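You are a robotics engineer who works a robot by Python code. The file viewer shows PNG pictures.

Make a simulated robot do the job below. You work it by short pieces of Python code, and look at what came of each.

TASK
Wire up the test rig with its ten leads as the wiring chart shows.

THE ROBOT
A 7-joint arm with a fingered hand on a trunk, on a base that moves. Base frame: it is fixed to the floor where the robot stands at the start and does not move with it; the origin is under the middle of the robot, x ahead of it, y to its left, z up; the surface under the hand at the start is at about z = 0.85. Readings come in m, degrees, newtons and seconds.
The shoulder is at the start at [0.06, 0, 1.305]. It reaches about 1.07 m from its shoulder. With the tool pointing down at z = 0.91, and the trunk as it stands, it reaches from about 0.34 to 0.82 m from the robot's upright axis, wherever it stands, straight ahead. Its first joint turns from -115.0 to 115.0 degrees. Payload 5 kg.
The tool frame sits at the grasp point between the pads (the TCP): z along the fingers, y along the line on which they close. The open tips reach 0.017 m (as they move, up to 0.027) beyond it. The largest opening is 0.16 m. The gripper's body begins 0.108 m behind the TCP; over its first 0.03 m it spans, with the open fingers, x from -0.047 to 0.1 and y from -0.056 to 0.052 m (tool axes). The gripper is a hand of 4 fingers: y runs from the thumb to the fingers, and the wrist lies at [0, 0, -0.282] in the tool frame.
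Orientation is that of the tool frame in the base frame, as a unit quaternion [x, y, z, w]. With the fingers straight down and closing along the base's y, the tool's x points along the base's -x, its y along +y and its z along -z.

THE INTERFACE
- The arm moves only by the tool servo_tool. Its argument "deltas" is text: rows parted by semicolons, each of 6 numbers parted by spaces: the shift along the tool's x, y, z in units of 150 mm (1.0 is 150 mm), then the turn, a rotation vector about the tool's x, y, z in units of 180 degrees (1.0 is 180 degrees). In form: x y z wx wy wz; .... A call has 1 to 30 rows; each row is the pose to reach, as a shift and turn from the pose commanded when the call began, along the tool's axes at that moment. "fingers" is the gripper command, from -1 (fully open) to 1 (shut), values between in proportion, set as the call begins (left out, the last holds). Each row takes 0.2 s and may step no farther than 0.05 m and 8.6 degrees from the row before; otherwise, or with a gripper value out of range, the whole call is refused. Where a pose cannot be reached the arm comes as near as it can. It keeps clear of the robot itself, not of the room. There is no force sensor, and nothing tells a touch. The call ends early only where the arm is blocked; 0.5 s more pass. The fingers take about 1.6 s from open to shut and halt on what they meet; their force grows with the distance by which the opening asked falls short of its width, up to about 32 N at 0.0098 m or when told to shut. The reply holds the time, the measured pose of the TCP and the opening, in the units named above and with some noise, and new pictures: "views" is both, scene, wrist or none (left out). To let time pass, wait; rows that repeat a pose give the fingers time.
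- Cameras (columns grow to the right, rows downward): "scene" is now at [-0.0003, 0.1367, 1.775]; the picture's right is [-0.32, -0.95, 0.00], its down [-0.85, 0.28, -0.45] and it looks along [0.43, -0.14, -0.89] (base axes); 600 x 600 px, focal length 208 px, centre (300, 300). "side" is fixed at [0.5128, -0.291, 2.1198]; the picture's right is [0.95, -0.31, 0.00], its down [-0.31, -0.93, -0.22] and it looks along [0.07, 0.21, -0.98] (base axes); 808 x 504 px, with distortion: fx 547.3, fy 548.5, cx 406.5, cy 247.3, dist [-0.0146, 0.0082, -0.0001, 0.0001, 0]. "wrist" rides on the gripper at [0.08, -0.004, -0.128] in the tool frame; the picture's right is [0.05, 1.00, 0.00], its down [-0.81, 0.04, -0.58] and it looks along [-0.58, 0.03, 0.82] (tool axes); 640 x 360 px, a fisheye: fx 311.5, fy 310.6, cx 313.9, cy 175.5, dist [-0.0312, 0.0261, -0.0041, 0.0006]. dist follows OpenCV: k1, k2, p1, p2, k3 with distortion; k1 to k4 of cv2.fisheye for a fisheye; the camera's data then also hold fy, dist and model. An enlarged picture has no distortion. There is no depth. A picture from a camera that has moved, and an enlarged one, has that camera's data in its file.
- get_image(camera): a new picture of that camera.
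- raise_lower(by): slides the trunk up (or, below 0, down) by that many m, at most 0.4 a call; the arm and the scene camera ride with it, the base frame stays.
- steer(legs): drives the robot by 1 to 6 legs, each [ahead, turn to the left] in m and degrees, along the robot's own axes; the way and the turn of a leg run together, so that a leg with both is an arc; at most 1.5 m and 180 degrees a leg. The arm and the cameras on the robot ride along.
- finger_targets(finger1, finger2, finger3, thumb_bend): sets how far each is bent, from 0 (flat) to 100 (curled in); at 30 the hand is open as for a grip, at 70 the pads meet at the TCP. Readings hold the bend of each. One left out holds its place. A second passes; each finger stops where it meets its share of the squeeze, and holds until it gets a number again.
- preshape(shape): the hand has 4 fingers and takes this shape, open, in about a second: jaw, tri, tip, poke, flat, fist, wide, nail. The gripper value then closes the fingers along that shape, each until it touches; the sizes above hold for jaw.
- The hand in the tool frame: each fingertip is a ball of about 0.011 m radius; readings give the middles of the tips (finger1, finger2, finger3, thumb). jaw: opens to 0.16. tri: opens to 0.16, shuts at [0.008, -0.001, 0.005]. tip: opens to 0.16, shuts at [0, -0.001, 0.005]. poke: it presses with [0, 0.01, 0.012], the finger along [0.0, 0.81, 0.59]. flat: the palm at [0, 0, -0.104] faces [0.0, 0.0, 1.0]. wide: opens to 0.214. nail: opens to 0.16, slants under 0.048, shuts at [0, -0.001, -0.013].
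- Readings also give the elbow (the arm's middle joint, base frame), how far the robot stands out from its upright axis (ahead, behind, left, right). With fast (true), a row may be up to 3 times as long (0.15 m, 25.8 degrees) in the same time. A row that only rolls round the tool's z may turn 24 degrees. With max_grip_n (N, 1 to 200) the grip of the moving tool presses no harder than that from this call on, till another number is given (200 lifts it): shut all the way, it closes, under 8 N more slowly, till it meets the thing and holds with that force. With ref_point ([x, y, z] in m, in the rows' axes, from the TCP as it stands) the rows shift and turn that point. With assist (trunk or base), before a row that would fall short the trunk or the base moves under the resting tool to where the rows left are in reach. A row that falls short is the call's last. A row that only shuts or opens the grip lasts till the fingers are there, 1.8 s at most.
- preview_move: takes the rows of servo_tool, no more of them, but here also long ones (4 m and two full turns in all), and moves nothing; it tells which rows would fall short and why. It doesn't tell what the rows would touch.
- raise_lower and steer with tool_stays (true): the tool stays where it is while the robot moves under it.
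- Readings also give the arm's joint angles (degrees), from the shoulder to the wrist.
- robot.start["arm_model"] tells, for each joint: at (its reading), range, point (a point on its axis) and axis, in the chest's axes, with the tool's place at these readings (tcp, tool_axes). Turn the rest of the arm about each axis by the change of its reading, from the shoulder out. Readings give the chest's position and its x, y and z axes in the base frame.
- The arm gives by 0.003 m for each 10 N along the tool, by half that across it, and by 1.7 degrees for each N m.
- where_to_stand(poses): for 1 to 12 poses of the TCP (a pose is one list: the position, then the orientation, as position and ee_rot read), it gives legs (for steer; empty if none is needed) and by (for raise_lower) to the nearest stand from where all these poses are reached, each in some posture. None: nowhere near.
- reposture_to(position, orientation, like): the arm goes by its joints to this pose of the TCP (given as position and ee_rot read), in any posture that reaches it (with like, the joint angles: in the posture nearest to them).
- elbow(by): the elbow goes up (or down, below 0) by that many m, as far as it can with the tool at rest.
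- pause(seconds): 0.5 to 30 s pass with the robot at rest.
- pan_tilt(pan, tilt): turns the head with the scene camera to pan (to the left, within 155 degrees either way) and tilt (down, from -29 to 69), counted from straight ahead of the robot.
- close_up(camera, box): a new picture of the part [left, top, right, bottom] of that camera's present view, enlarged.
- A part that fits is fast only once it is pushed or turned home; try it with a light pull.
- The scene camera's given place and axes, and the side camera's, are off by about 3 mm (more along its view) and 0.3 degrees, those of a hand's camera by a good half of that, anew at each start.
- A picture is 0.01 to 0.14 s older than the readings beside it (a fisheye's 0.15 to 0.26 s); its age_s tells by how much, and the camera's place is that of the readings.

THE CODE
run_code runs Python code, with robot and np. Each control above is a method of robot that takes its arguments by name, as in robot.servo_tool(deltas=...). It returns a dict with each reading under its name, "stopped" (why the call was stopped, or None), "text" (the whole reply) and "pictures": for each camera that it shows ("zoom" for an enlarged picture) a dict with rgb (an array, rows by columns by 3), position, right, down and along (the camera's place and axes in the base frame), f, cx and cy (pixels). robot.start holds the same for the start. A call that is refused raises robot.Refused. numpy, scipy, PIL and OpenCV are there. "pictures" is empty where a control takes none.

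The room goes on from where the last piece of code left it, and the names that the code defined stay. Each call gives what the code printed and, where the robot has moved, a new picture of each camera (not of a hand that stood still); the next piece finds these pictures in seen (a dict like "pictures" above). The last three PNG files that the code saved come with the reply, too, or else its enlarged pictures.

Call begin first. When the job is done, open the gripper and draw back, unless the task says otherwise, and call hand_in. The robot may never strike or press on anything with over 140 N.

Request:
begin()

```text
The code runs in /workdir/runs/start0.
clock: 0.0
position: [0.4023, -0.3241, 1.307]
ee_rot: [0.001, 1.0, -0.001, -0.001]
gripper_width: 0.1602
shape: jaw
bend: [30.0, 30.0, 30.0, 30.0]
fingertips: [[0.03, 0.09, 0.0079], [-0.0001, 0.0903, 0.0063], [-0.0304, 0.0899, 0.0067], [0.001, -0.0921, 0.0043]]
joint angles: [76.4, 9.1, 36.6, 103.3, -29.4, 82.2, -151.6]
elbow: [0.1033, -0.086, 1.6816]
trunk travel left (down, up): [-0.914, 0.076]
robot x, y, heading: [-0.0015, 0.0015, -0.3]
stands out: [0.468, 0.302, 0.345, 0.432]
chest position: [0.0, 0.001, 1.3119]
chest axes: [[1.0, 0.0, 0.0], [0.0, 1.0, 0.0], [0.0, 0.0, 1.0]]
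head pan, tilt: [-18.4, 63.2]
at 0 s; pictures: scene, wrist, side
```

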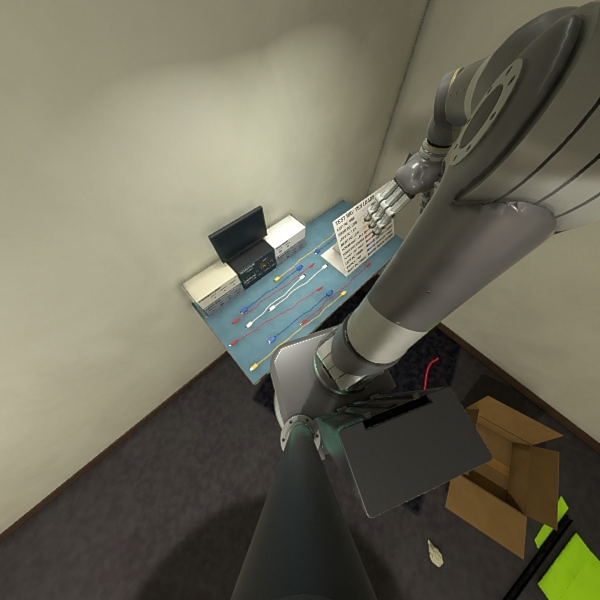

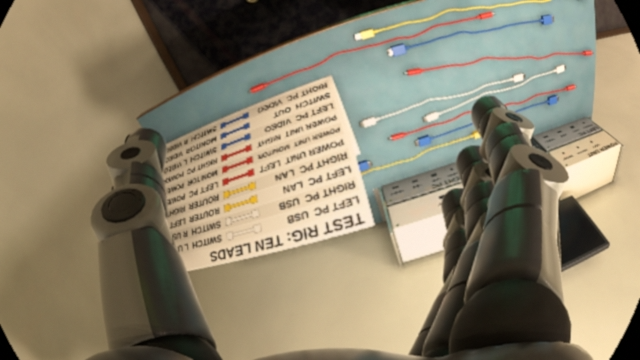

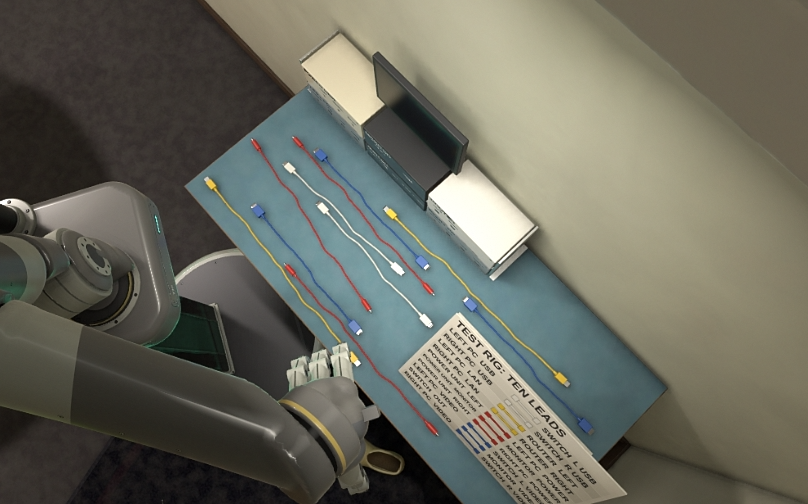

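```python
import numpy as np, cv2, json
from PIL import Image
print({k:v for k,v in robot.start.items() if k not in('pictures','text')})
for k,p in robot.start['pictures'].items():
    print(k,{a:b for a,b in p.items() if a!='rgb'})
r=robot.close_up(camera='side',box=[390,300,640,504]); Image.fromarray(r['pictures']['zoom']['rgb']).save('a.png')
print(r['text']); print({a:b for a,b in r['pictures']['zoom'].items() if a!='rgb'}, r['pictures']['zoom']['rgb'].shape)
r=robot.close_up(camera='scene',box=[175,195,315,335]); Image.fromarray(r['pictures']['zoom']['rgb']).save('b.png')
r=robot.close_up(camera='scene',box=[310,185,410,285]); Image.fromarray(r['pictures']['zoom']['rgb']).save('c.png')
```

```text
{'stopped': None, 'clock': 0.0, 'position': [0.4023, -0.3241, 1.307], 'ee_rot': [0.001, 1.0, -0.001, -0.001], 'gripper_width': 0.1602, 'shape': 'jaw', 'bend': [30.0, 30.0, 30.0, 30.0], 'fingertips': [[0.03, 0.09, 0.0079], [-0.0001, 0.0903, 0.0063], [-0.0304, 0.0899, 0.0067], [0.001, -0.0921, 0.0043]], 'joint angles': [76.4, 9.1, 36.6, 103.3, -29.4, 82.2, -151.6], 'elbow': [0.1033, -0.086, 1.6816], 'trunk travel left (down, up)': [-0.914, 0.076], 'robot x, y, heading': [-0.0015, 0.0015, -0.3], 'stands out': [0.468, 0.302, 0.345, 0.432], 'chest position': [0.0, 0.001, 1.3119], 'chest axes': [[1.0, 0.0, 0.0], [0.0, 1.0, 0.0], [0.0, 0.0, 1.0]], 'head pan, tilt': [-18.4, 63.2], 'arm_model': {'at': [76.44, 9.08, 36.59, 103.3, -29.36, 82.21, -151.62], 'range': [[-112.0, 112.0], [-18.0, 155.0], [-147.0, 147.0], [2.0, 147.0], [-164.0, 164.0], [-164.0, 164.0], [-172.0, 172.0]], 'point': [[0.06, 0.0, -0.1069], [0.06, 0.0, -0.0069], [0.0643, -0.0178, 0.1077], [0.1045, -0.0843, 0.3701], [0.2056, -0.1687, 0.3628], [0.4024, -0.3234, 0.2691], [0.4025, -0.3235, 0.1991]], 'axis': [[0.0, 0.0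, -1.0], [0.9721, 0.2345, 0.0], [0.037, -0.1534, 0.9875], [0.6425, 0.7605, 0.0941], [0.7363, -0.5787, -0.3505], [0.7632, 0.4095, -0.4999], [0.0009, -0.001, -1.0]], 'slides': [False, False, False, False, False, False, False], 'tcp': [0.4027, -0.3237, -0.0126], 'tool_axes': [[-1.0, 0.0021, -0.0009], [0.0021, 1.0, -0.001], [0.0009, -0.001, -1.0]]}}
scene {'position': array([-3.000e-04,  1.367e-01,  1.775e+00]), 'right': array([-0.3159, -0.9488,  0.    ]), 'down': array([-0.8471,  0.2821, -0.4503]), 'along': array([ 0.4272, -0.1422, -0.8929]), 'f': 207.6, 'cx': 300.0, 'cy': 300.0, 'age_s': 0.078}
wrist {'position': array([ 0.3226, -0.3279,  1.4365]), 'right': array([-0.0499,  0.9988, -0.0025]), 'down': array([0.8149, 0.0421, 0.578 ]), 'along': array([ 0.5775,  0.0267, -0.816 ]), 'f': 311.5, 'cx': 313.9, 'cy': 175.5, 'fy': 310.6, 'dist': array([-0.0312,  0.0261, -0.0041,  0.0006]), 'model': 'fisheye', 'age_s': 0.243}
side {'position': array([ 0.5128, -0.291 ,  2.1198]), 'right': array([ 0.9495, -0.3137,  0.    ]), 'down': array([-0.3062, -0.9271, -0.2162]), 'along': array([ 0.0678,  0.2053, -0.9763]), 'f': 547.3, 'cx': 406.5, 'cy': 247.3, 'fy': 548.5, 'dist': array([-0.0146,  0.0082, -0.0001,  0.0001,  0.    ]), 'model': 'radial', 'age_s': 0.092}
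2.47 times; it has an f, cx and cy of its own
{'position': array([ 0.5128, -0.291 ,  2.1198]), 'right': array([ 0.9495, -0.3137,  0.    ]), 'down': array([-0.3062, -0.9271, -0.2162]), 'along': array([ 0.0678,  0.2053, -0.9763]), 'f': 1354.2, 'cx': 134.2, 'cy': -130.2, 'age_s': 0.092} (507, 808, 3)
at 0 s; pictures: a.png, b.png, c.png
```

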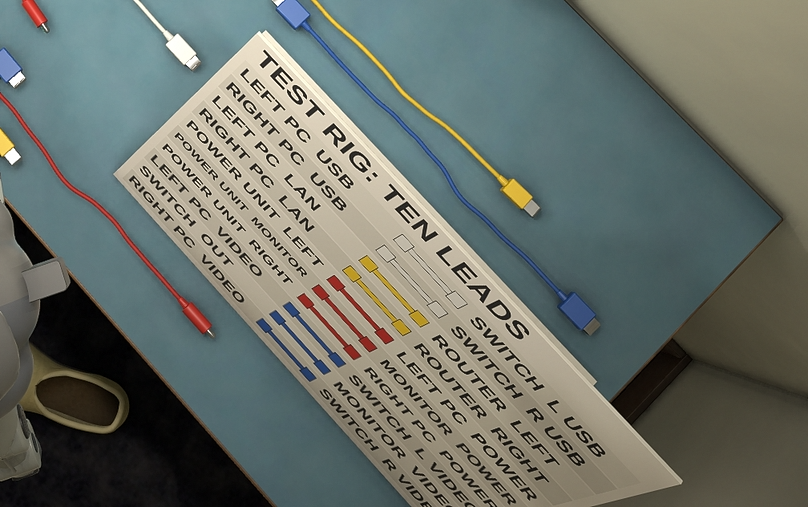

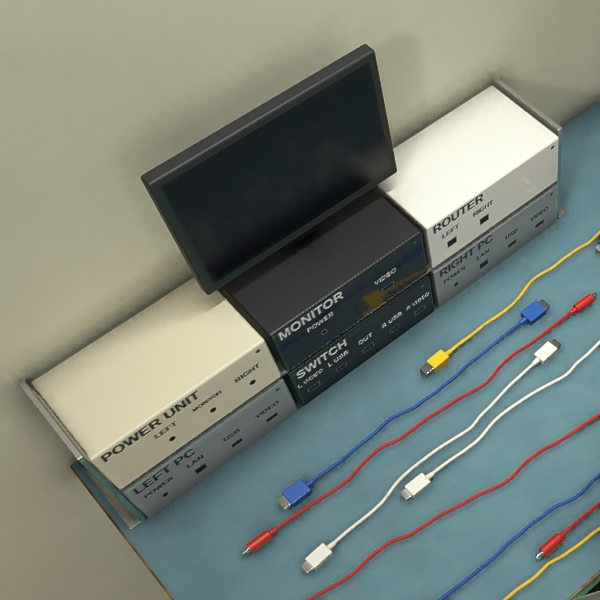

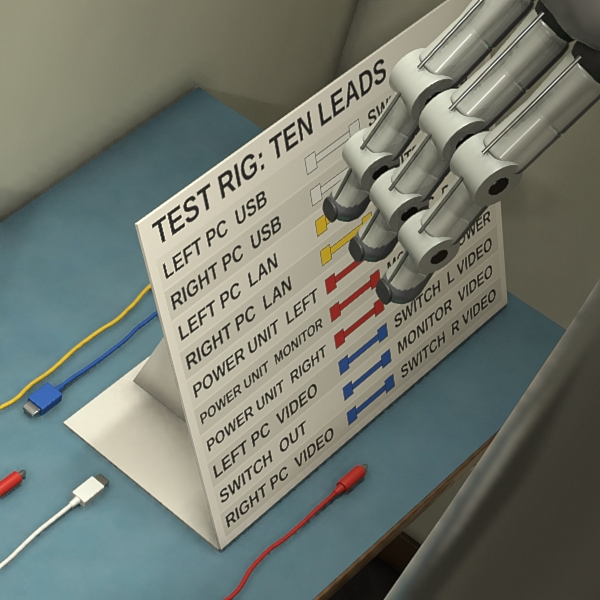

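```python
lib = r'''
import numpy as np, cv2, json, pickle, time
from PIL import Image
from scipy.spatial.transform import Rotation as Rot
np.set_printoptions(precision=4, suppress=True, linewidth=160)
def camR(p):
    R=np.array([p['right'],p['down'],p['along']],float).T
    U,_,V=np.linalg.svd(R); return U@V
def ray(p,uv):
    uv=np.atleast_2d(np.array(uv,float))
    K=np.array([[p['f'],0,p['cx']],[0,p.get('fy',p['f']),p['cy']],[0,0,1.]])
    m=p.get('model')
    if m=='fisheye': n=cv2.fisheye.undistortPoints(uv[:,None,:],K,np.array(p['dist'],float))[:,0]
    elif m=='radial': n=cv2.undistortPoints(uv[:,None,:],K,np.array(p['dist'],float))[:,0]
    else: n=(uv-[p['cx'],p['cy']])/p['f']
    d=np.c_[n,np.ones(len(n))]@camR(p).T
    d/=np.linalg.norm(d,axis=1)[:,None]
    return d if len(d)>1 else d[0]
def proj(p,X):
    X=np.atleast_2d(np.array(X,float)); c=(X-p['position'])@camR(p)
    K=np.array([[p['f'],0,p['cx']],[0,p.get('fy',p['f']),p['cy']],[0,0,1.]])
    m=p.get('model')
    if m=='fisheye': uv=cv2.fisheye.projectPoints(c[:,None,:],np.zeros(3),np.zeros(3),K,np.array(p['dist'],float))[0][:,0]
    elif m=='radial': uv=cv2.projectPoints(c[:,None,:],np.zeros(3),np.zeros(3),K,np.array(p['dist'],float))[0][:,0]
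    else: uv=c[:,:2]/c[:,2:]*p['f']+[p['cx'],p['cy']]
    return uv if len(uv)>1 else uv[0]
def onplane(p,uv,P0,n):
    d=np.atleast_2d(ray(p,uv)); o=np.array(p['position']); n=np.array(n,float)
    t=((np.array(P0)-o)@n)/(d@n); X=o+d*t[:,None]
    return X if len(X)>1 else X[0]
def onz(p,uv,z): return onplane(p,uv,[0,0,z],[0,0,1])
def tri(obs):
    A=np.zeros((3,3));b=np.zeros(3)
    for p,uv in obs:
        d=ray(p,uv);M=np.eye(3)-np.outer(d,d);A+=M;b+=M@p['position']
    X=np.linalg.solve(A,b)
    return X,[float(np.linalg.norm(np.cross(X-p['position'],ray(p,uv)))) for p,uv in obs]
def save(im,n):
    if isinstance(im,dict): im=im['rgb']
    Image.fromarray(np.ascontiguousarray(im)).save(n+'.png')
def zoom(cam,box):
    return robot.close_up(camera=cam,box=[int(round(b)) for b in box])['pictures']['zoom']
'''
open('lib.py','w').write(lib); exec(lib)
S0=robot.start['pictures']
z1=zoom('side',[180,110,460,285]); save(z1,'a')
z2=zoom('side',[220,230,500,405]); save(z2,'b')
z3=zoom('side',[290,20,560,290]); save(z3,'c')
for uv in [(185,187),(307,87),(668,391)]:
    print(onz(S0['side'],uv,0.85))
print(tri([(S0['side'],(185,187)),(S0['scene'],(254,384))]))
print(tri([(S0['side'],(668,391)),(S0['scene'],(342.5,199.5))]))
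```

```text
[0.1346 0.2885 0.85  ]
[0.4913 0.4513 0.85  ]
[ 1.0567 -0.5231  0.85  ]
(array([0.1329, 0.2935, 0.8419]), [0.00147262164351633, 0.0014726216435162083])
(array([ 1.063 , -0.5203,  0.8431]), [0.005219137065525841, 0.005219137065525922])
at 0 s; pictures: a.png, b.png, c.png
```

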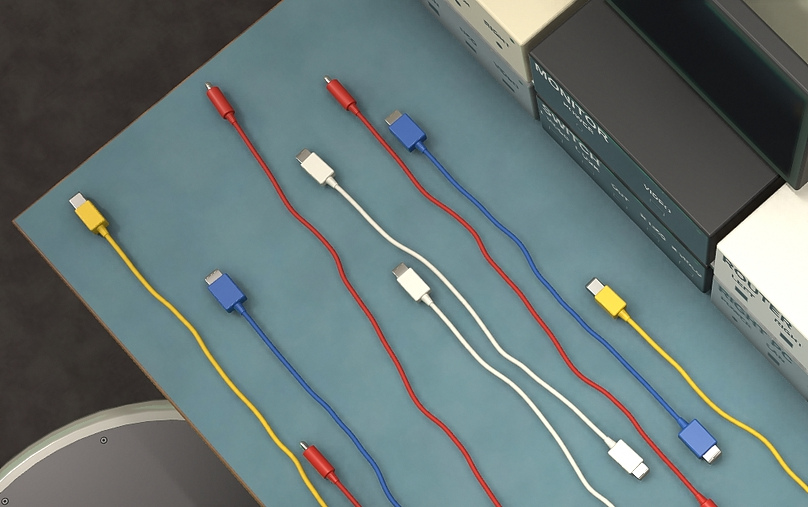

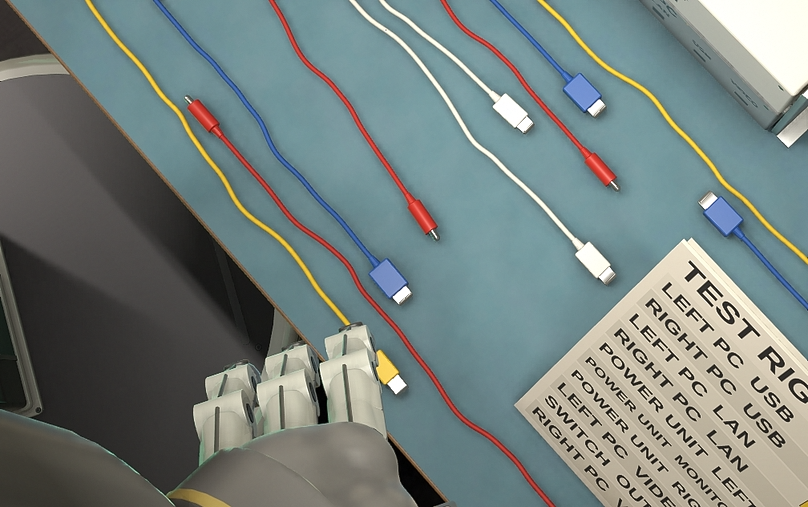

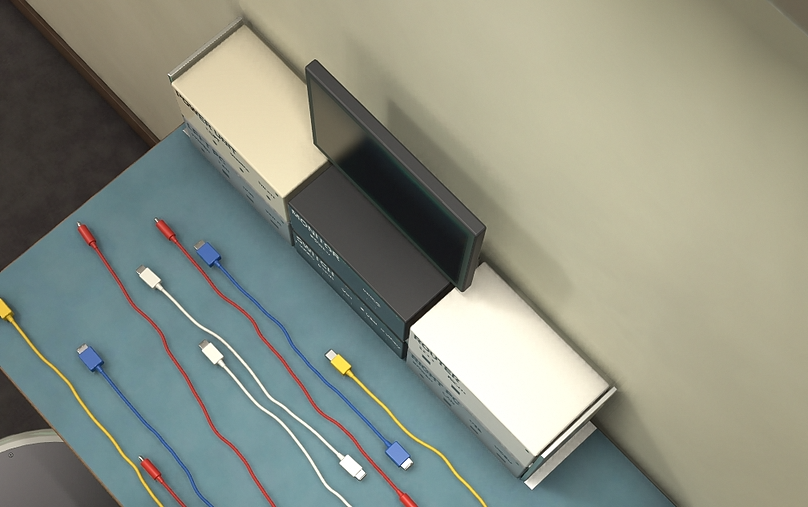

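```python
z1=zoom('side',[240,120,374,204]); save(z1,'a')
z2=zoom('side',[330,245,464,340]); save(z2,'b')
z3=zoom('scene',[180,235,280,335]); save(z3,'c')
print(z1['f'],z2['f'],z3['f'])
```

```text
3292.6 2923.6 1245.7
at 0 s; pictures: a.png, b.png, c.png
```

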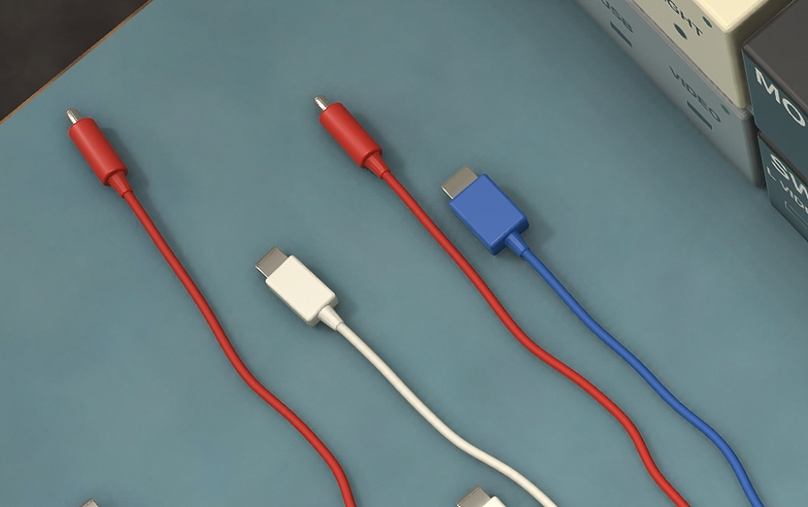

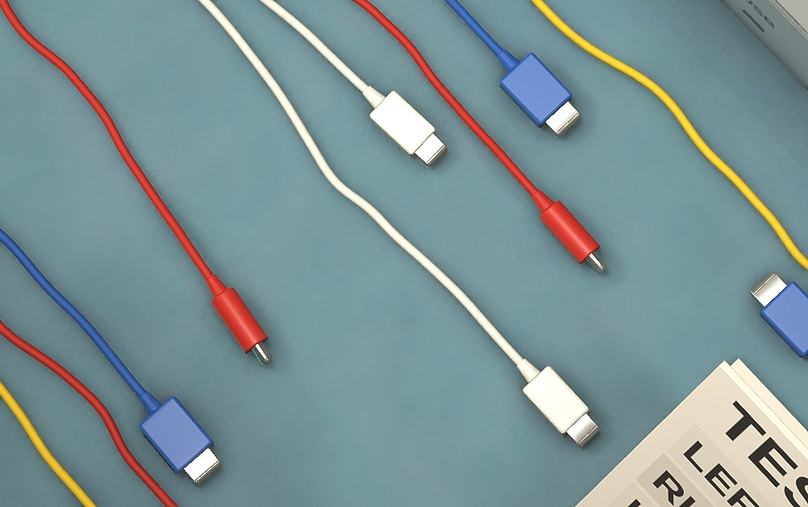

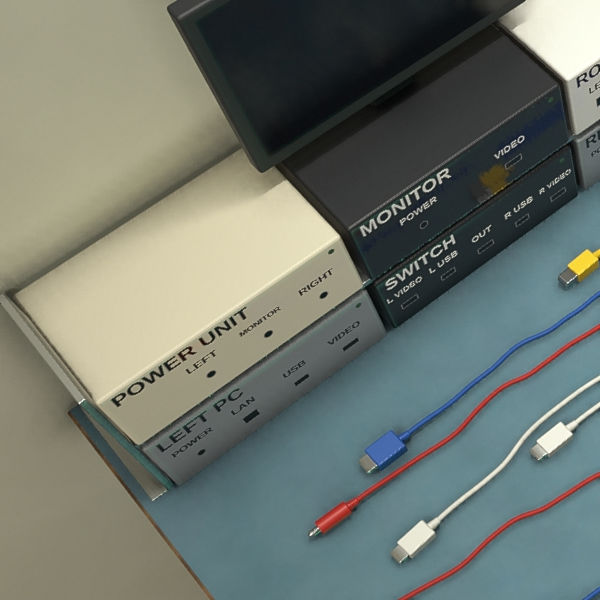

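```python
import time
r=robot.pan_tilt(pan=150,tilt=60); save(r['pictures']['scene'],'a')
r=robot.pan_tilt(pan=-150,tilt=60); save(r['pictures']['scene'],'b')
r=robot.pan_tilt(pan=24,tilt=58); save(r['pictures']['scene'],'c')
print(r['text'])
```

```text
clock: 10.5
position: [0.4023, -0.324, 1.3132]
ee_rot: [0.001, 1.0, -0.001, -0.001]
gripper_width: 0.1602
shape: jaw
bend: [30.0, 30.0, 30.0, 30.0]
fingertips: [[0.0305, 0.0899, 0.0061], [-0.0004, 0.0905, 0.0058], [-0.0301, 0.0903, 0.0059], [0.001, -0.0921, 0.0043]]
joint angles: [76.5, 8.8, 36.6, 102.7, -29.6, 83.3, -152.2]
elbow: [0.104, -0.0842, 1.6828]
trunk travel left (down, up): [-0.914, 0.076]
robot x, y, heading: [-0.0015, 0.0015, -0.3]
stands out: [0.468, 0.302, 0.345, 0.432]
chest position: [0.0, 0.0009, 1.3119]
chest axes: [[1.0, 0.0, 0.0], [0.0, 1.0, 0.0], [0.0, 0.0, 1.0]]
head pan, tilt: [23.9, 58.1]
at 10 s; pictures: scene, wrist, side, a.png, b.png, c.png
```

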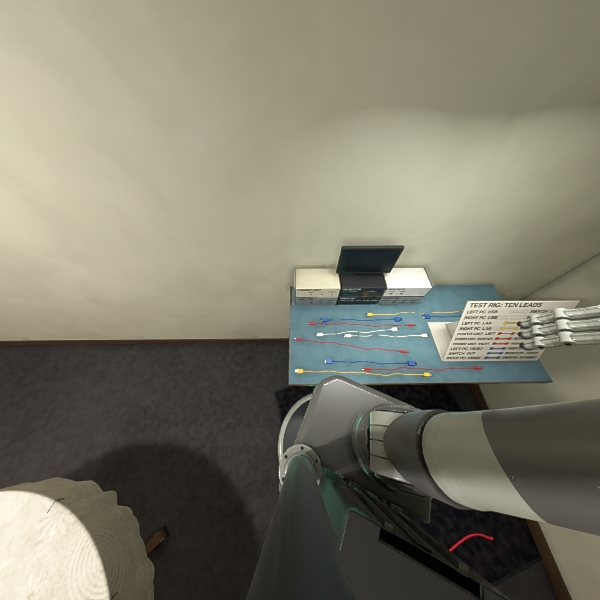

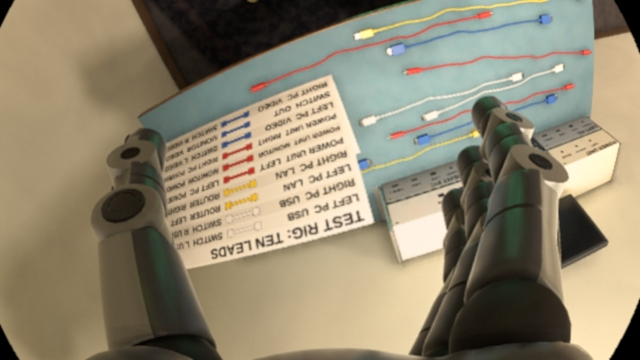

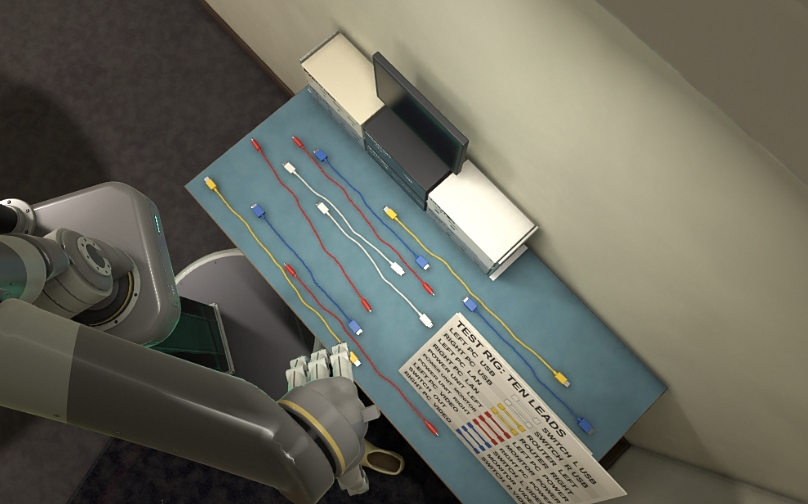

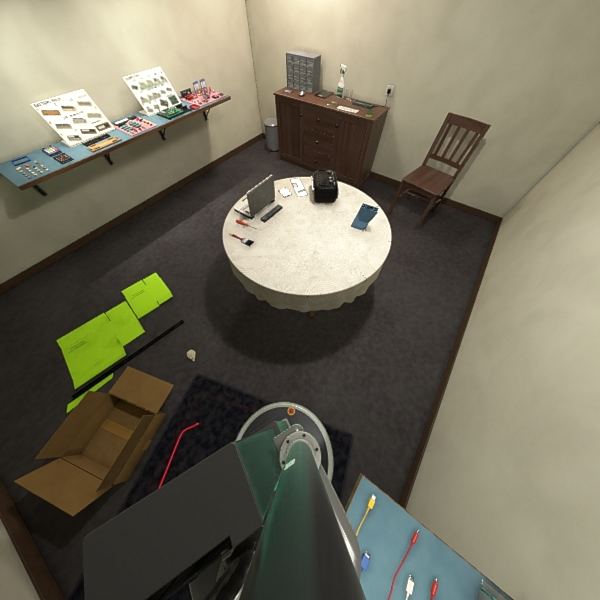

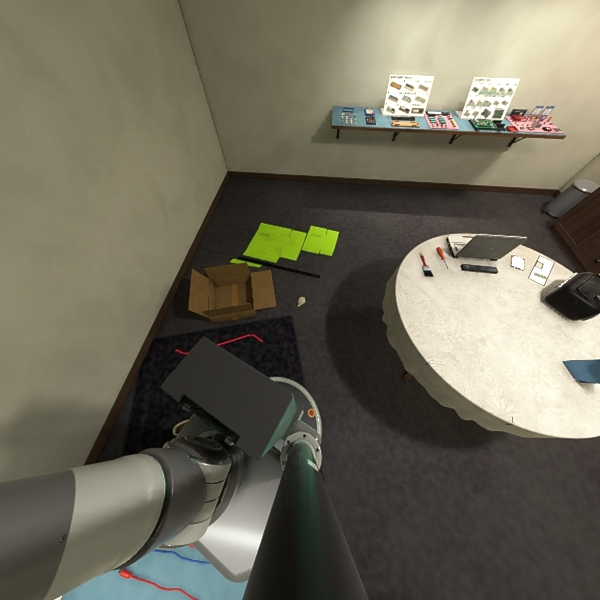

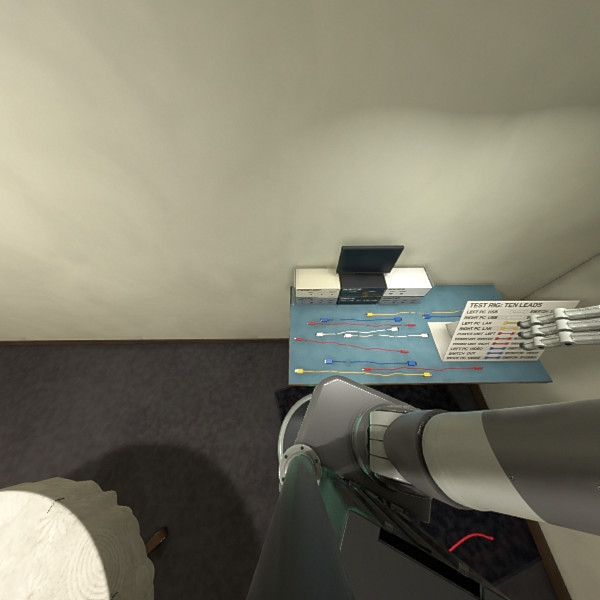

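```python
lib2=r'''
A0=np.radians(24.5)
def setA(a):
    global A0,TR
    A0=a; TR=np.array([[np.cos(a),-np.sin(a),0],[np.sin(a),np.cos(a),0],[0,0,1]])
setA(A0)
def T2B(p): return np.array(p,float)@TR.T
def B2T(p): return np.array(p,float)@TR
def rectify(ps,O,ex,ey,w,h,res):
    # image x along ex, image y along ey (base frame), O = top-left corner
    xs,ys=np.meshgrid(np.arange(int(w/res))*res,np.arange(int(h/res))*res)
    X=(np.array(O)+xs[...,None]*np.array(ex)+ys[...,None]*np.array(ey)).reshape(-1,3)
    out=np.zeros(xs.shape+(3,),np.uint8)
    for p in ps:
        uv=proj(p,X).reshape(xs.shape+(2,)).astype(np.float32)
        H,W=p['rgb'].shape[:2]
        im=cv2.remap(p['rgb'],uv[...,0],uv[...,1],cv2.INTER_CUBIC)
        m=(uv[...,0]>0)&(uv[...,0]<W-1)&(uv[...,1]>0)&(uv[...,1]<H-1)&(((X-p['position'])@p['along']).reshape(xs.shape)>0)
        out[m]=im[m]
    return out
def topview(ps,U1,U0,V1,V0,z,res,step=0.05):
    im=rectify(ps,T2B([U1,V1,z]),T2B([0,-1,0]),T2B([-1,0,0]),V1-V0,U1-U0,res)
    if step:
      for v in np.arange(np.ceil(V0/step),np.floor(V1/step)+1)*step:
        x=int(round((V1-v)/res)); cv2.line(im,(x,0),(x,10),(255,0,255),1); cv2.putText(im,'%.2f'%v,(x-16,22),0,0.38,(255,0,255),1)
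      for u in np.arange(np.ceil(U0/step),np.floor(U1/step)+1)*step:
        y=int(round((U1-u)/res)); cv2.line(im,(0,y),(10,y),(255,0,255),1); cv2.putText(im,'%.2f'%u,(12,y+4),0,0.38,(255,0,255),1)
    return im
'''
open('lib2.py','w').write(lib2); exec(lib2)
ps=[S0['side']]
for b in [[170,60,470,247],[170,220,470,407],[380,150,680,337],[380,310,680,497]]:
    ps.append(zoom('side',b))
ZT=0.845
im=topview(ps,0.80,0.2,0.3,-0.95,ZT+0.005,0.0008); save(im,'a')
sc=seen['scene']
zs=zoom('scene',[285,235,445,395]); save(zs,'b')
print(B2T(onz(sc,(100,600-1),0.75)),B2T(onz(sc,(150,560),0.75)))
```

```text
[-0.3582  0.7877  0.75  ] [-0.2799  0.6632  0.75  ]
at 10 s; pictures: a.png, b.png
```

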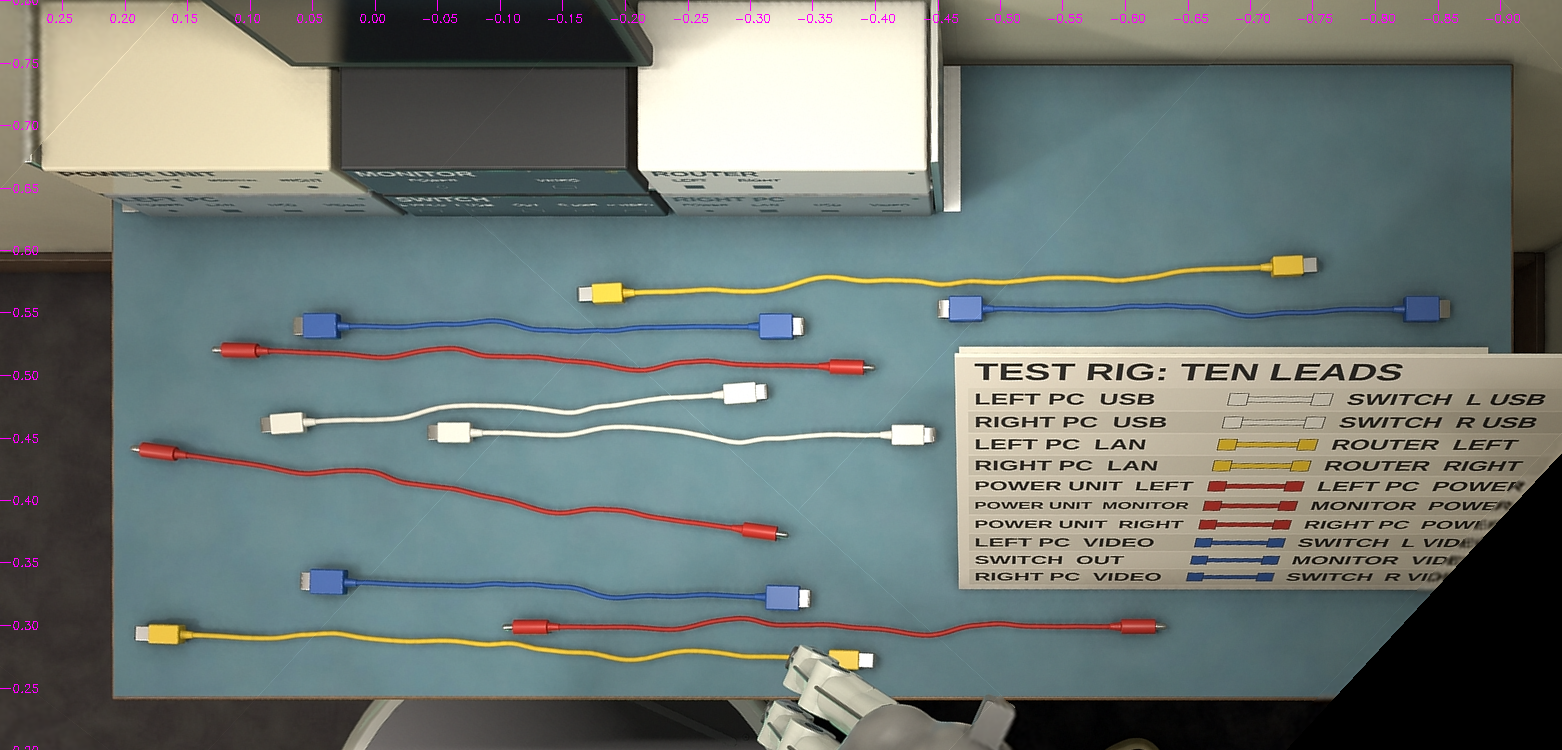

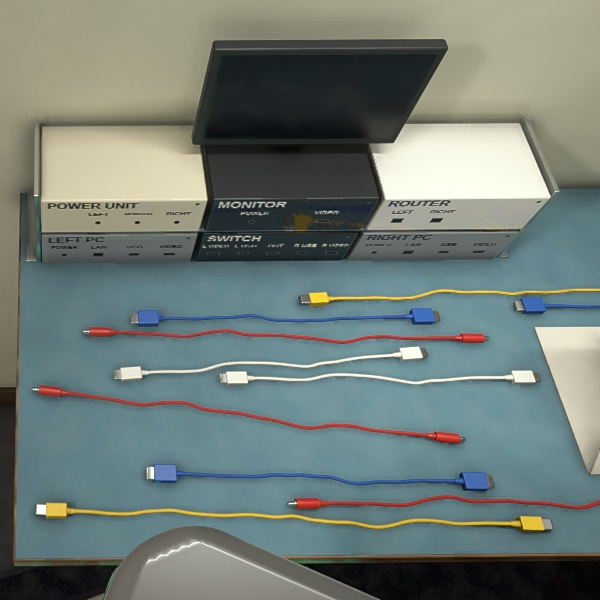

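```python
lib3=r'''
AM=robot.start['arm_model']
ST={}
def upd(r):
    ST.update({k:v for k,v in r.items() if k not in ('pictures','text')})
    if r.get('stopped'): print('STOPPED:',r['stopped'])
    return r
def fk(q,chest=None,axes=None):
    R=np.eye(3);t=np.zeros(3);pts=[]
    for i in range(7):
        a=np.array(AM['axis'][i]);a/=np.linalg.norm(a);p=np.array(AM['point'][i])
        pts.append(R@p+t)
        Ri=Rot.from_rotvec(a*np.radians(q[i]-AM['at'][i])).as_matrix()
        t=R@(p-Ri@p)+t;R=R@Ri
    P=R@np.array(AM['tcp'])+t; Rt=R@np.array(AM['tool_axes']).T
    if chest is not None:
        C=np.array(axes).T
        return C@P+chest,C@Rt,[C@p+chest for p in pts]
    return P,Rt,pts
def curpose(): return np.array(ST['position']),Rot.from_quat(ST['ee_rot']).as_matrix()
'''
open('lib3.py','w').write(lib3); exec(lib3)
r=upd(robot.steer(legs=[[-0.08,0],[0,24.8]]))
print(r['text'])
```

```text
clock: 13.4
position: [0.4201, -0.127, 1.3123]
ee_rot: [-0.213, 0.977, 0.001, 0.0]
gripper_width: 0.1602
shape: jaw
bend: [30.0, 30.0, 30.0, 30.0]
fingertips: [[0.0305, 0.0899, 0.0061], [-0.0004, 0.0905, 0.0058], [-0.0301, 0.0903, 0.0059], [0.001, -0.0921, 0.0043]]
joint angles: [76.5, 8.8, 36.6, 102.8, -29.5, 83.2, -152.1]
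elbow: [0.0457, -0.0318, 1.6836]
trunk travel left (down, up): [-0.914, 0.076]
robot x, y, heading: [-0.0797, -0.0037, 24.6]
stands out: [0.468, 0.302, 0.345, 0.432]
chest position: [-0.0817, 0.0004, 1.3133]
chest axes: [[0.9086, 0.4176, -0.0001], [-0.4176, 0.9086, 0.0002], [0.0002, -0.0002, 1.0]]
head pan, tilt: [23.9, 58.1]
at 13 s; pictures: scene, wrist, side
```

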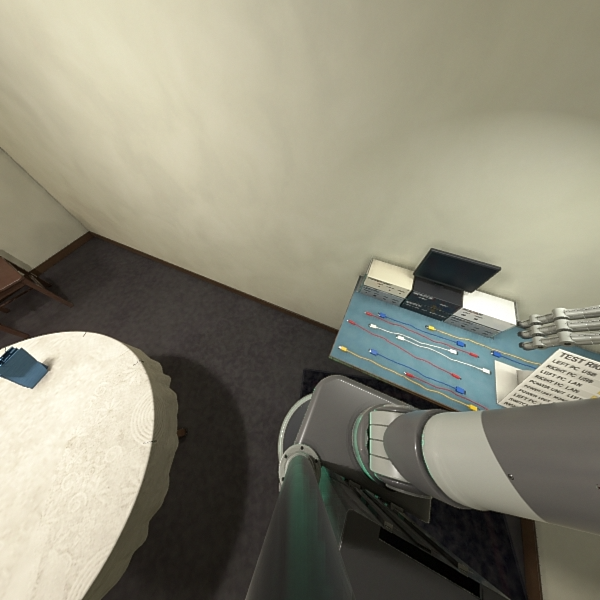

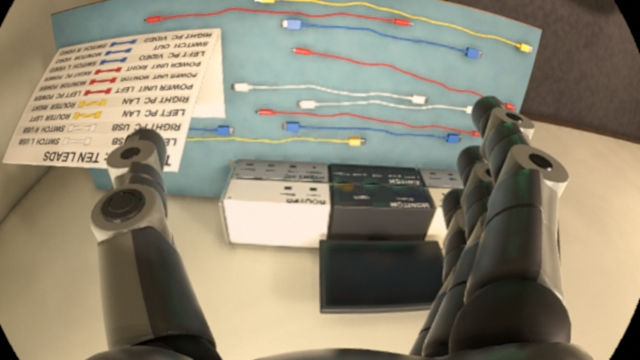

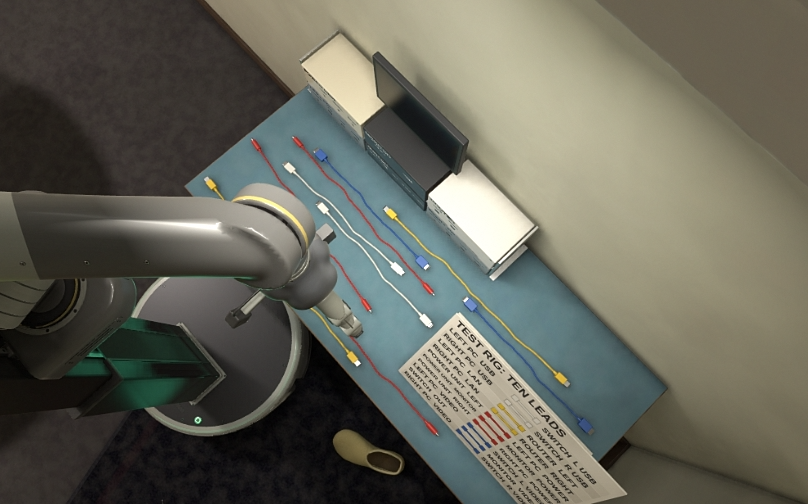

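```python
lib4=r'''
def RT(pitch=30,yaw=0,roll=0):
    # tool orientation in the base frame: fingers down, tilted by pitch toward the heading yaw (table frame); camera behind
    t=np.radians(pitch)
    R=np.array([[-np.cos(t),0,-np.sin(t)],[0,1,0],[np.sin(t),0,-np.cos(t)]]).T
    return TR@Rot.from_euler('z',yaw,degrees=True).as_matrix()@Rot.from_euler('x',roll,degrees=True).as_matrix()@R
def rows_for(P0,R0,way,dl=0.04,da=7.5):
    out=[];Pa,Ra=P0,R0
    for Pb,Rb in way:
        rv=Rot.from_matrix(Ra.T@Rb).as_rotvec()
        n=max(1,int(np.ceil(max(np.linalg.norm(Pb-Pa)/dl,np.degrees(np.linalg.norm(rv))/da))))
        for i in range(1,n+1):
            out.append((Pa+(Pb-Pa)*i/n,Ra@Rot.from_rotvec(rv*i/n).as_matrix()))
        Pa,Ra=Pb,Rb
    return out
def fmt(P0,R0,poses):
    return '; '.join(' '.join('%.6f'%x for x in np.r_[R0.T@(P-P0)/0.15,Rot.from_matrix(R0.T@R).as_rotvec()/np.pi]) for P,R in poses)
def path(way,dl=0.04,da=7.5,hold=0,**kw):
    P0,R0=curpose()
    poses=rows_for(P0,R0,[(np.array(P,float),R) for P,R in way],dl,da)
    poses+= [poses[-1]]*hold
    while poses:
        ch,poses=poses[:30],poses[30:]
        r=upd(robot.servo_tool(deltas=fmt(P0,R0,ch),**kw))
        if r['stopped']: print(r['text']); return r
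        P0,R0=ch[-1]
        e=np.linalg.norm(curpose()[0]-P0)
        if e>0.01: print('OFF TARGET',e,r['text']); return r
    return r
def goto(P,R=None,**kw):
    if R is None: R=curpose()[1]
    return path([(P,R)],**kw)
def gT(p,R=None,**kw): return goto(T2B(p),R,**kw)
def preview(way):
    P0,R0=curpose()
    return robot.preview_move(deltas=fmt(P0,R0,[(np.array(P,float),R) for P,R in way]))['text']
def stat():
    P,R=curpose(); Rt=TR.T@R
    print('T pos',B2T(P),'z',Rt[:,2],'y',Rt[:,1],'w',ST['gripper_width'],'bend',ST['bend'],'q',ST['joint angles'],'t',ST['clock'])
def boxat(p,X,w,h=None):
    u,v=proj(p,X); h=h or w*p['rgb'].shape[0]/p['rgb'].shape[1]
    H,W=p['rgb'].shape[:2]
    u=min(max(u,w/2),W-w/2); v=min(max(v,h/2),H-h/2)
    return [u-w/2,v-h/2,u+w/2,v+h/2]
def img(cam): return robot.get_image(camera=cam)['pictures'][cam]
'''
open('lib4.py','w').write(lib4); exec(lib4)
print(B2T(onz(seen['side'],(335,435),0.03)),B2T(onz(seen['side'],(403,468),0.03)))
P=T2B([0.55,-0.3,1.45])
print(preview([(P,RT(90))]))
r=goto(P,RT(90)); stat()
r=upd(robot.preshape(shape='nail')); print(r['text'])
```

```text
[-0.0054 -0.4737  0.03  ] [ 0.0997 -0.7249  0.03  ]
every row is in reach
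fingertips at the last pose, as now bent (base frame): [[0.592, 0.041, 1.419], [0.592, 0.041, 1.449], [0.592, 0.041, 1.479], [0.666, -0.126, 1.449]]
T pos [ 0.5506 -0.2989  1.4487] z [ 1.      0.0027 -0.0061] y [-0.0027  1.     -0.0016] w 0.1602 bend [30.0, 30.0, 30.0, 30.0] q [98.5, 109.7, 125.0, 120.1, -126.9, 48.9, -85.7] t 20.5
clock: 21.4
position: [0.6237, -0.0437, 1.4488]
ee_rot: [-0.152, 0.693, 0.15, 0.689]
gripper_width: 0.1602
shape: nail
bend: [3.0, 30.0, 3.0, 28.0]
fingertips: [[0.03, 0.1229, -0.0142], [-0.0004, 0.0905, 0.0058], [-0.0305, 0.1236, -0.014], [-0.0001, -0.093, 0.0038]]
joint angles: [98.6, 109.7, 125.0, 120.1, -126.8, 48.9, -85.8]
elbow: [0.1058, -0.3212, 1.1943]
trunk travel left (down, up): [-0.914, 0.076]
robot x, y, heading: [-0.0797, -0.0037, 24.6]
stands out: [0.642, 0.302, 0.345, 0.446]
chest position: [-0.0826, 0.0001, 1.3111]
chest axes: [[0.9086, 0.4176, 0.0], [-0.4176, 0.9086, 0.0], [0.0, 0.0, 1.0]]
head pan, tilt: [23.9, 58.1]
at 21 s; pictures: scene, wrist, side
```

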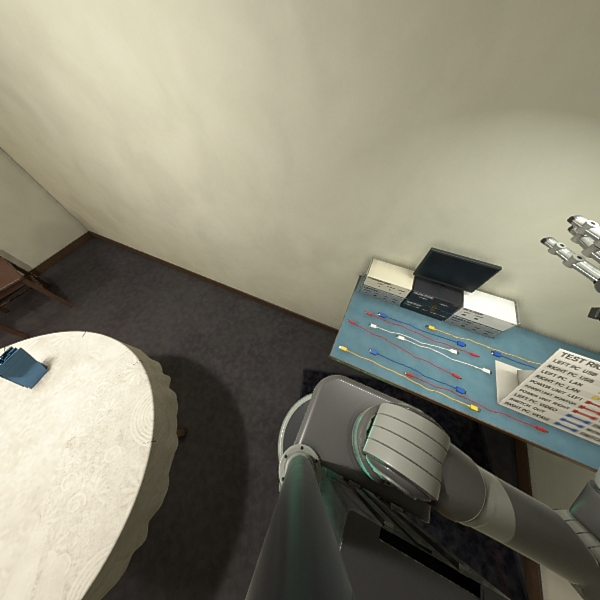

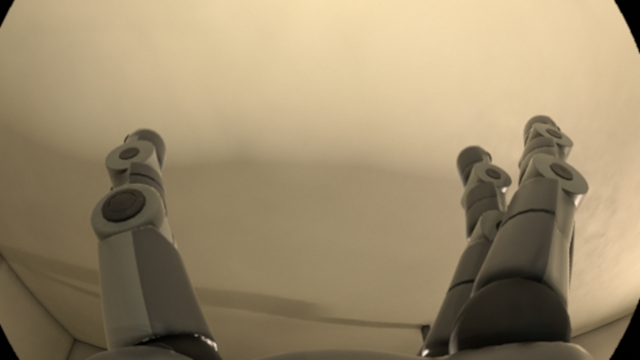

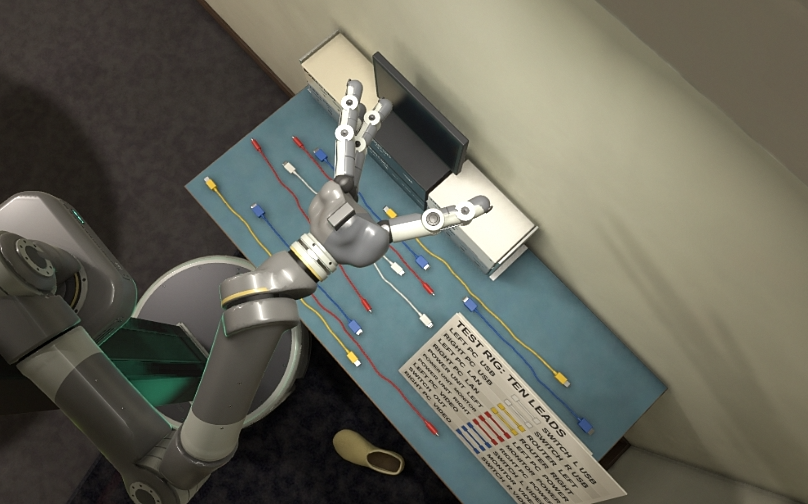

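```python
def grip(v,n=1,**kw):
    return upd(robot.servo_tool(deltas='; '.join(['0 0 0 0 0 0']*n),fingers=float(v),**kw))
def handview(cam='side',w=260,ax='yz',res=0.0004):
    P,R=curpose(); p=seen[cam] if cam=='side' else img(cam)
    z=zoom(cam,boxat(p,P+R@[0,0.02,-0.05],w,w))
    if ax=='yz':
        im=rectify([z],P+R@[0,0.14,0.04],-R[:,1],-R[:,2],0.22,0.2,res); x0=int(0.14/res)
    else:
        im=rectify([z],P+R@[0.14,0,0.04],-R[:,0],-R[:,2],0.22,0.2,res); x0=int(0.14/res)
    y0=int(0.04/res)
    for k in range(-14,15):
        x=x0+int(round(k*0.01/res)); cv2.line(im,(x,y0-2),(x,y0+2),(255,0,255),1)
        y=y0+int(round(k*0.01/res)); cv2.line(im,(x0-2,y),(x0+2,y),(255,0,255),1)
    return im
ims=[]
for v in [0.4,0.6,0.75,0.9]:
    r=grip(v); print(v,r['gripper_width'],r['bend'],r['fingertips'])
    ims.append(handview())
save(np.vstack([np.hstack(ims[:2]),np.hstack(ims[2:])]),'a')
save(zoom('wrist',[160,80,480,260]),'c')
upd(robot.preshape(shape='tip'))
ims=[]
for v in [0.4,0.6,0.75,0.9]:
    r=grip(v); print(v,r['gripper_width'],r['bend'],r['fingertips'])
    ims.append(handview())
save(np.vstack([np.hstack(ims[:2]),np.hstack(ims[2:])]),'b')
```

```text
0.4 0.046 [4.0, 64.0, 4.0, 50.0] [[0.0303, 0.1226, -0.0135], [-0.0003, 0.0302, -0.0117], [-0.0307, 0.1229, -0.0129], [0.0002, -0.0361, -0.0114]]
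0.6 0.031 [2.0, 67.0, 2.0, 52.0] [[0.0301, 0.1245, -0.0148], [0.0002, 0.0258, -0.0103], [-0.0295, 0.1249, -0.0152], [0.0006, -0.0292, -0.014]]
0.75 0.0188 [5.0, 71.0, 5.0, 55.0] [[0.0302, 0.1191, -0.0096], [-0.001, 0.0197, -0.0127], [-0.0299, 0.1186, -0.0105], [0.0001, -0.0231, -0.0139]]
0.9 0.0077 [3.0, 74.0, 3.0, 59.0] [[0.0295, 0.1229, -0.0132], [0.0, 0.0132, -0.0118], [-0.0302, 0.1228, -0.0131], [-0.0002, -0.017, -0.0134]]
0.4 0.0494 [2.0, 58.0, 2.0, 57.0] [[0.0302, 0.1234, -0.0126], [-0.0005, 0.0342, 0.0067], [-0.0303, 0.1232, -0.0125], [0.0008, -0.0371, 0.0039]]
0.6 0.0311 [5.0, 63.0, 5.0, 62.0] [[0.03, 0.1202, -0.0107], [0.0007, 0.0239, 0.006], [-0.0302, 0.1202, -0.0113], [0.0, -0.027, 0.0037]]
0.75 0.0194 [2.0, 65.0, 2.0, 65.0] [[0.03, 0.1232, -0.0131], [-0.0006, 0.0205, 0.0054], [-0.0292, 0.1225, -0.0135], [-0.0002, -0.0228, 0.0037]]
0.9 0.008 [2.0, 69.0, 2.0, 68.0] [[0.0302, 0.1257, -0.0157], [0.0006, 0.0139, 0.006], [-0.03, 0.1248, -0.0145], [-0.0003, -0.0161, 0.0048]]
at 35 s; pictures: scene, wrist, side, a.png, c.png, b.png
```

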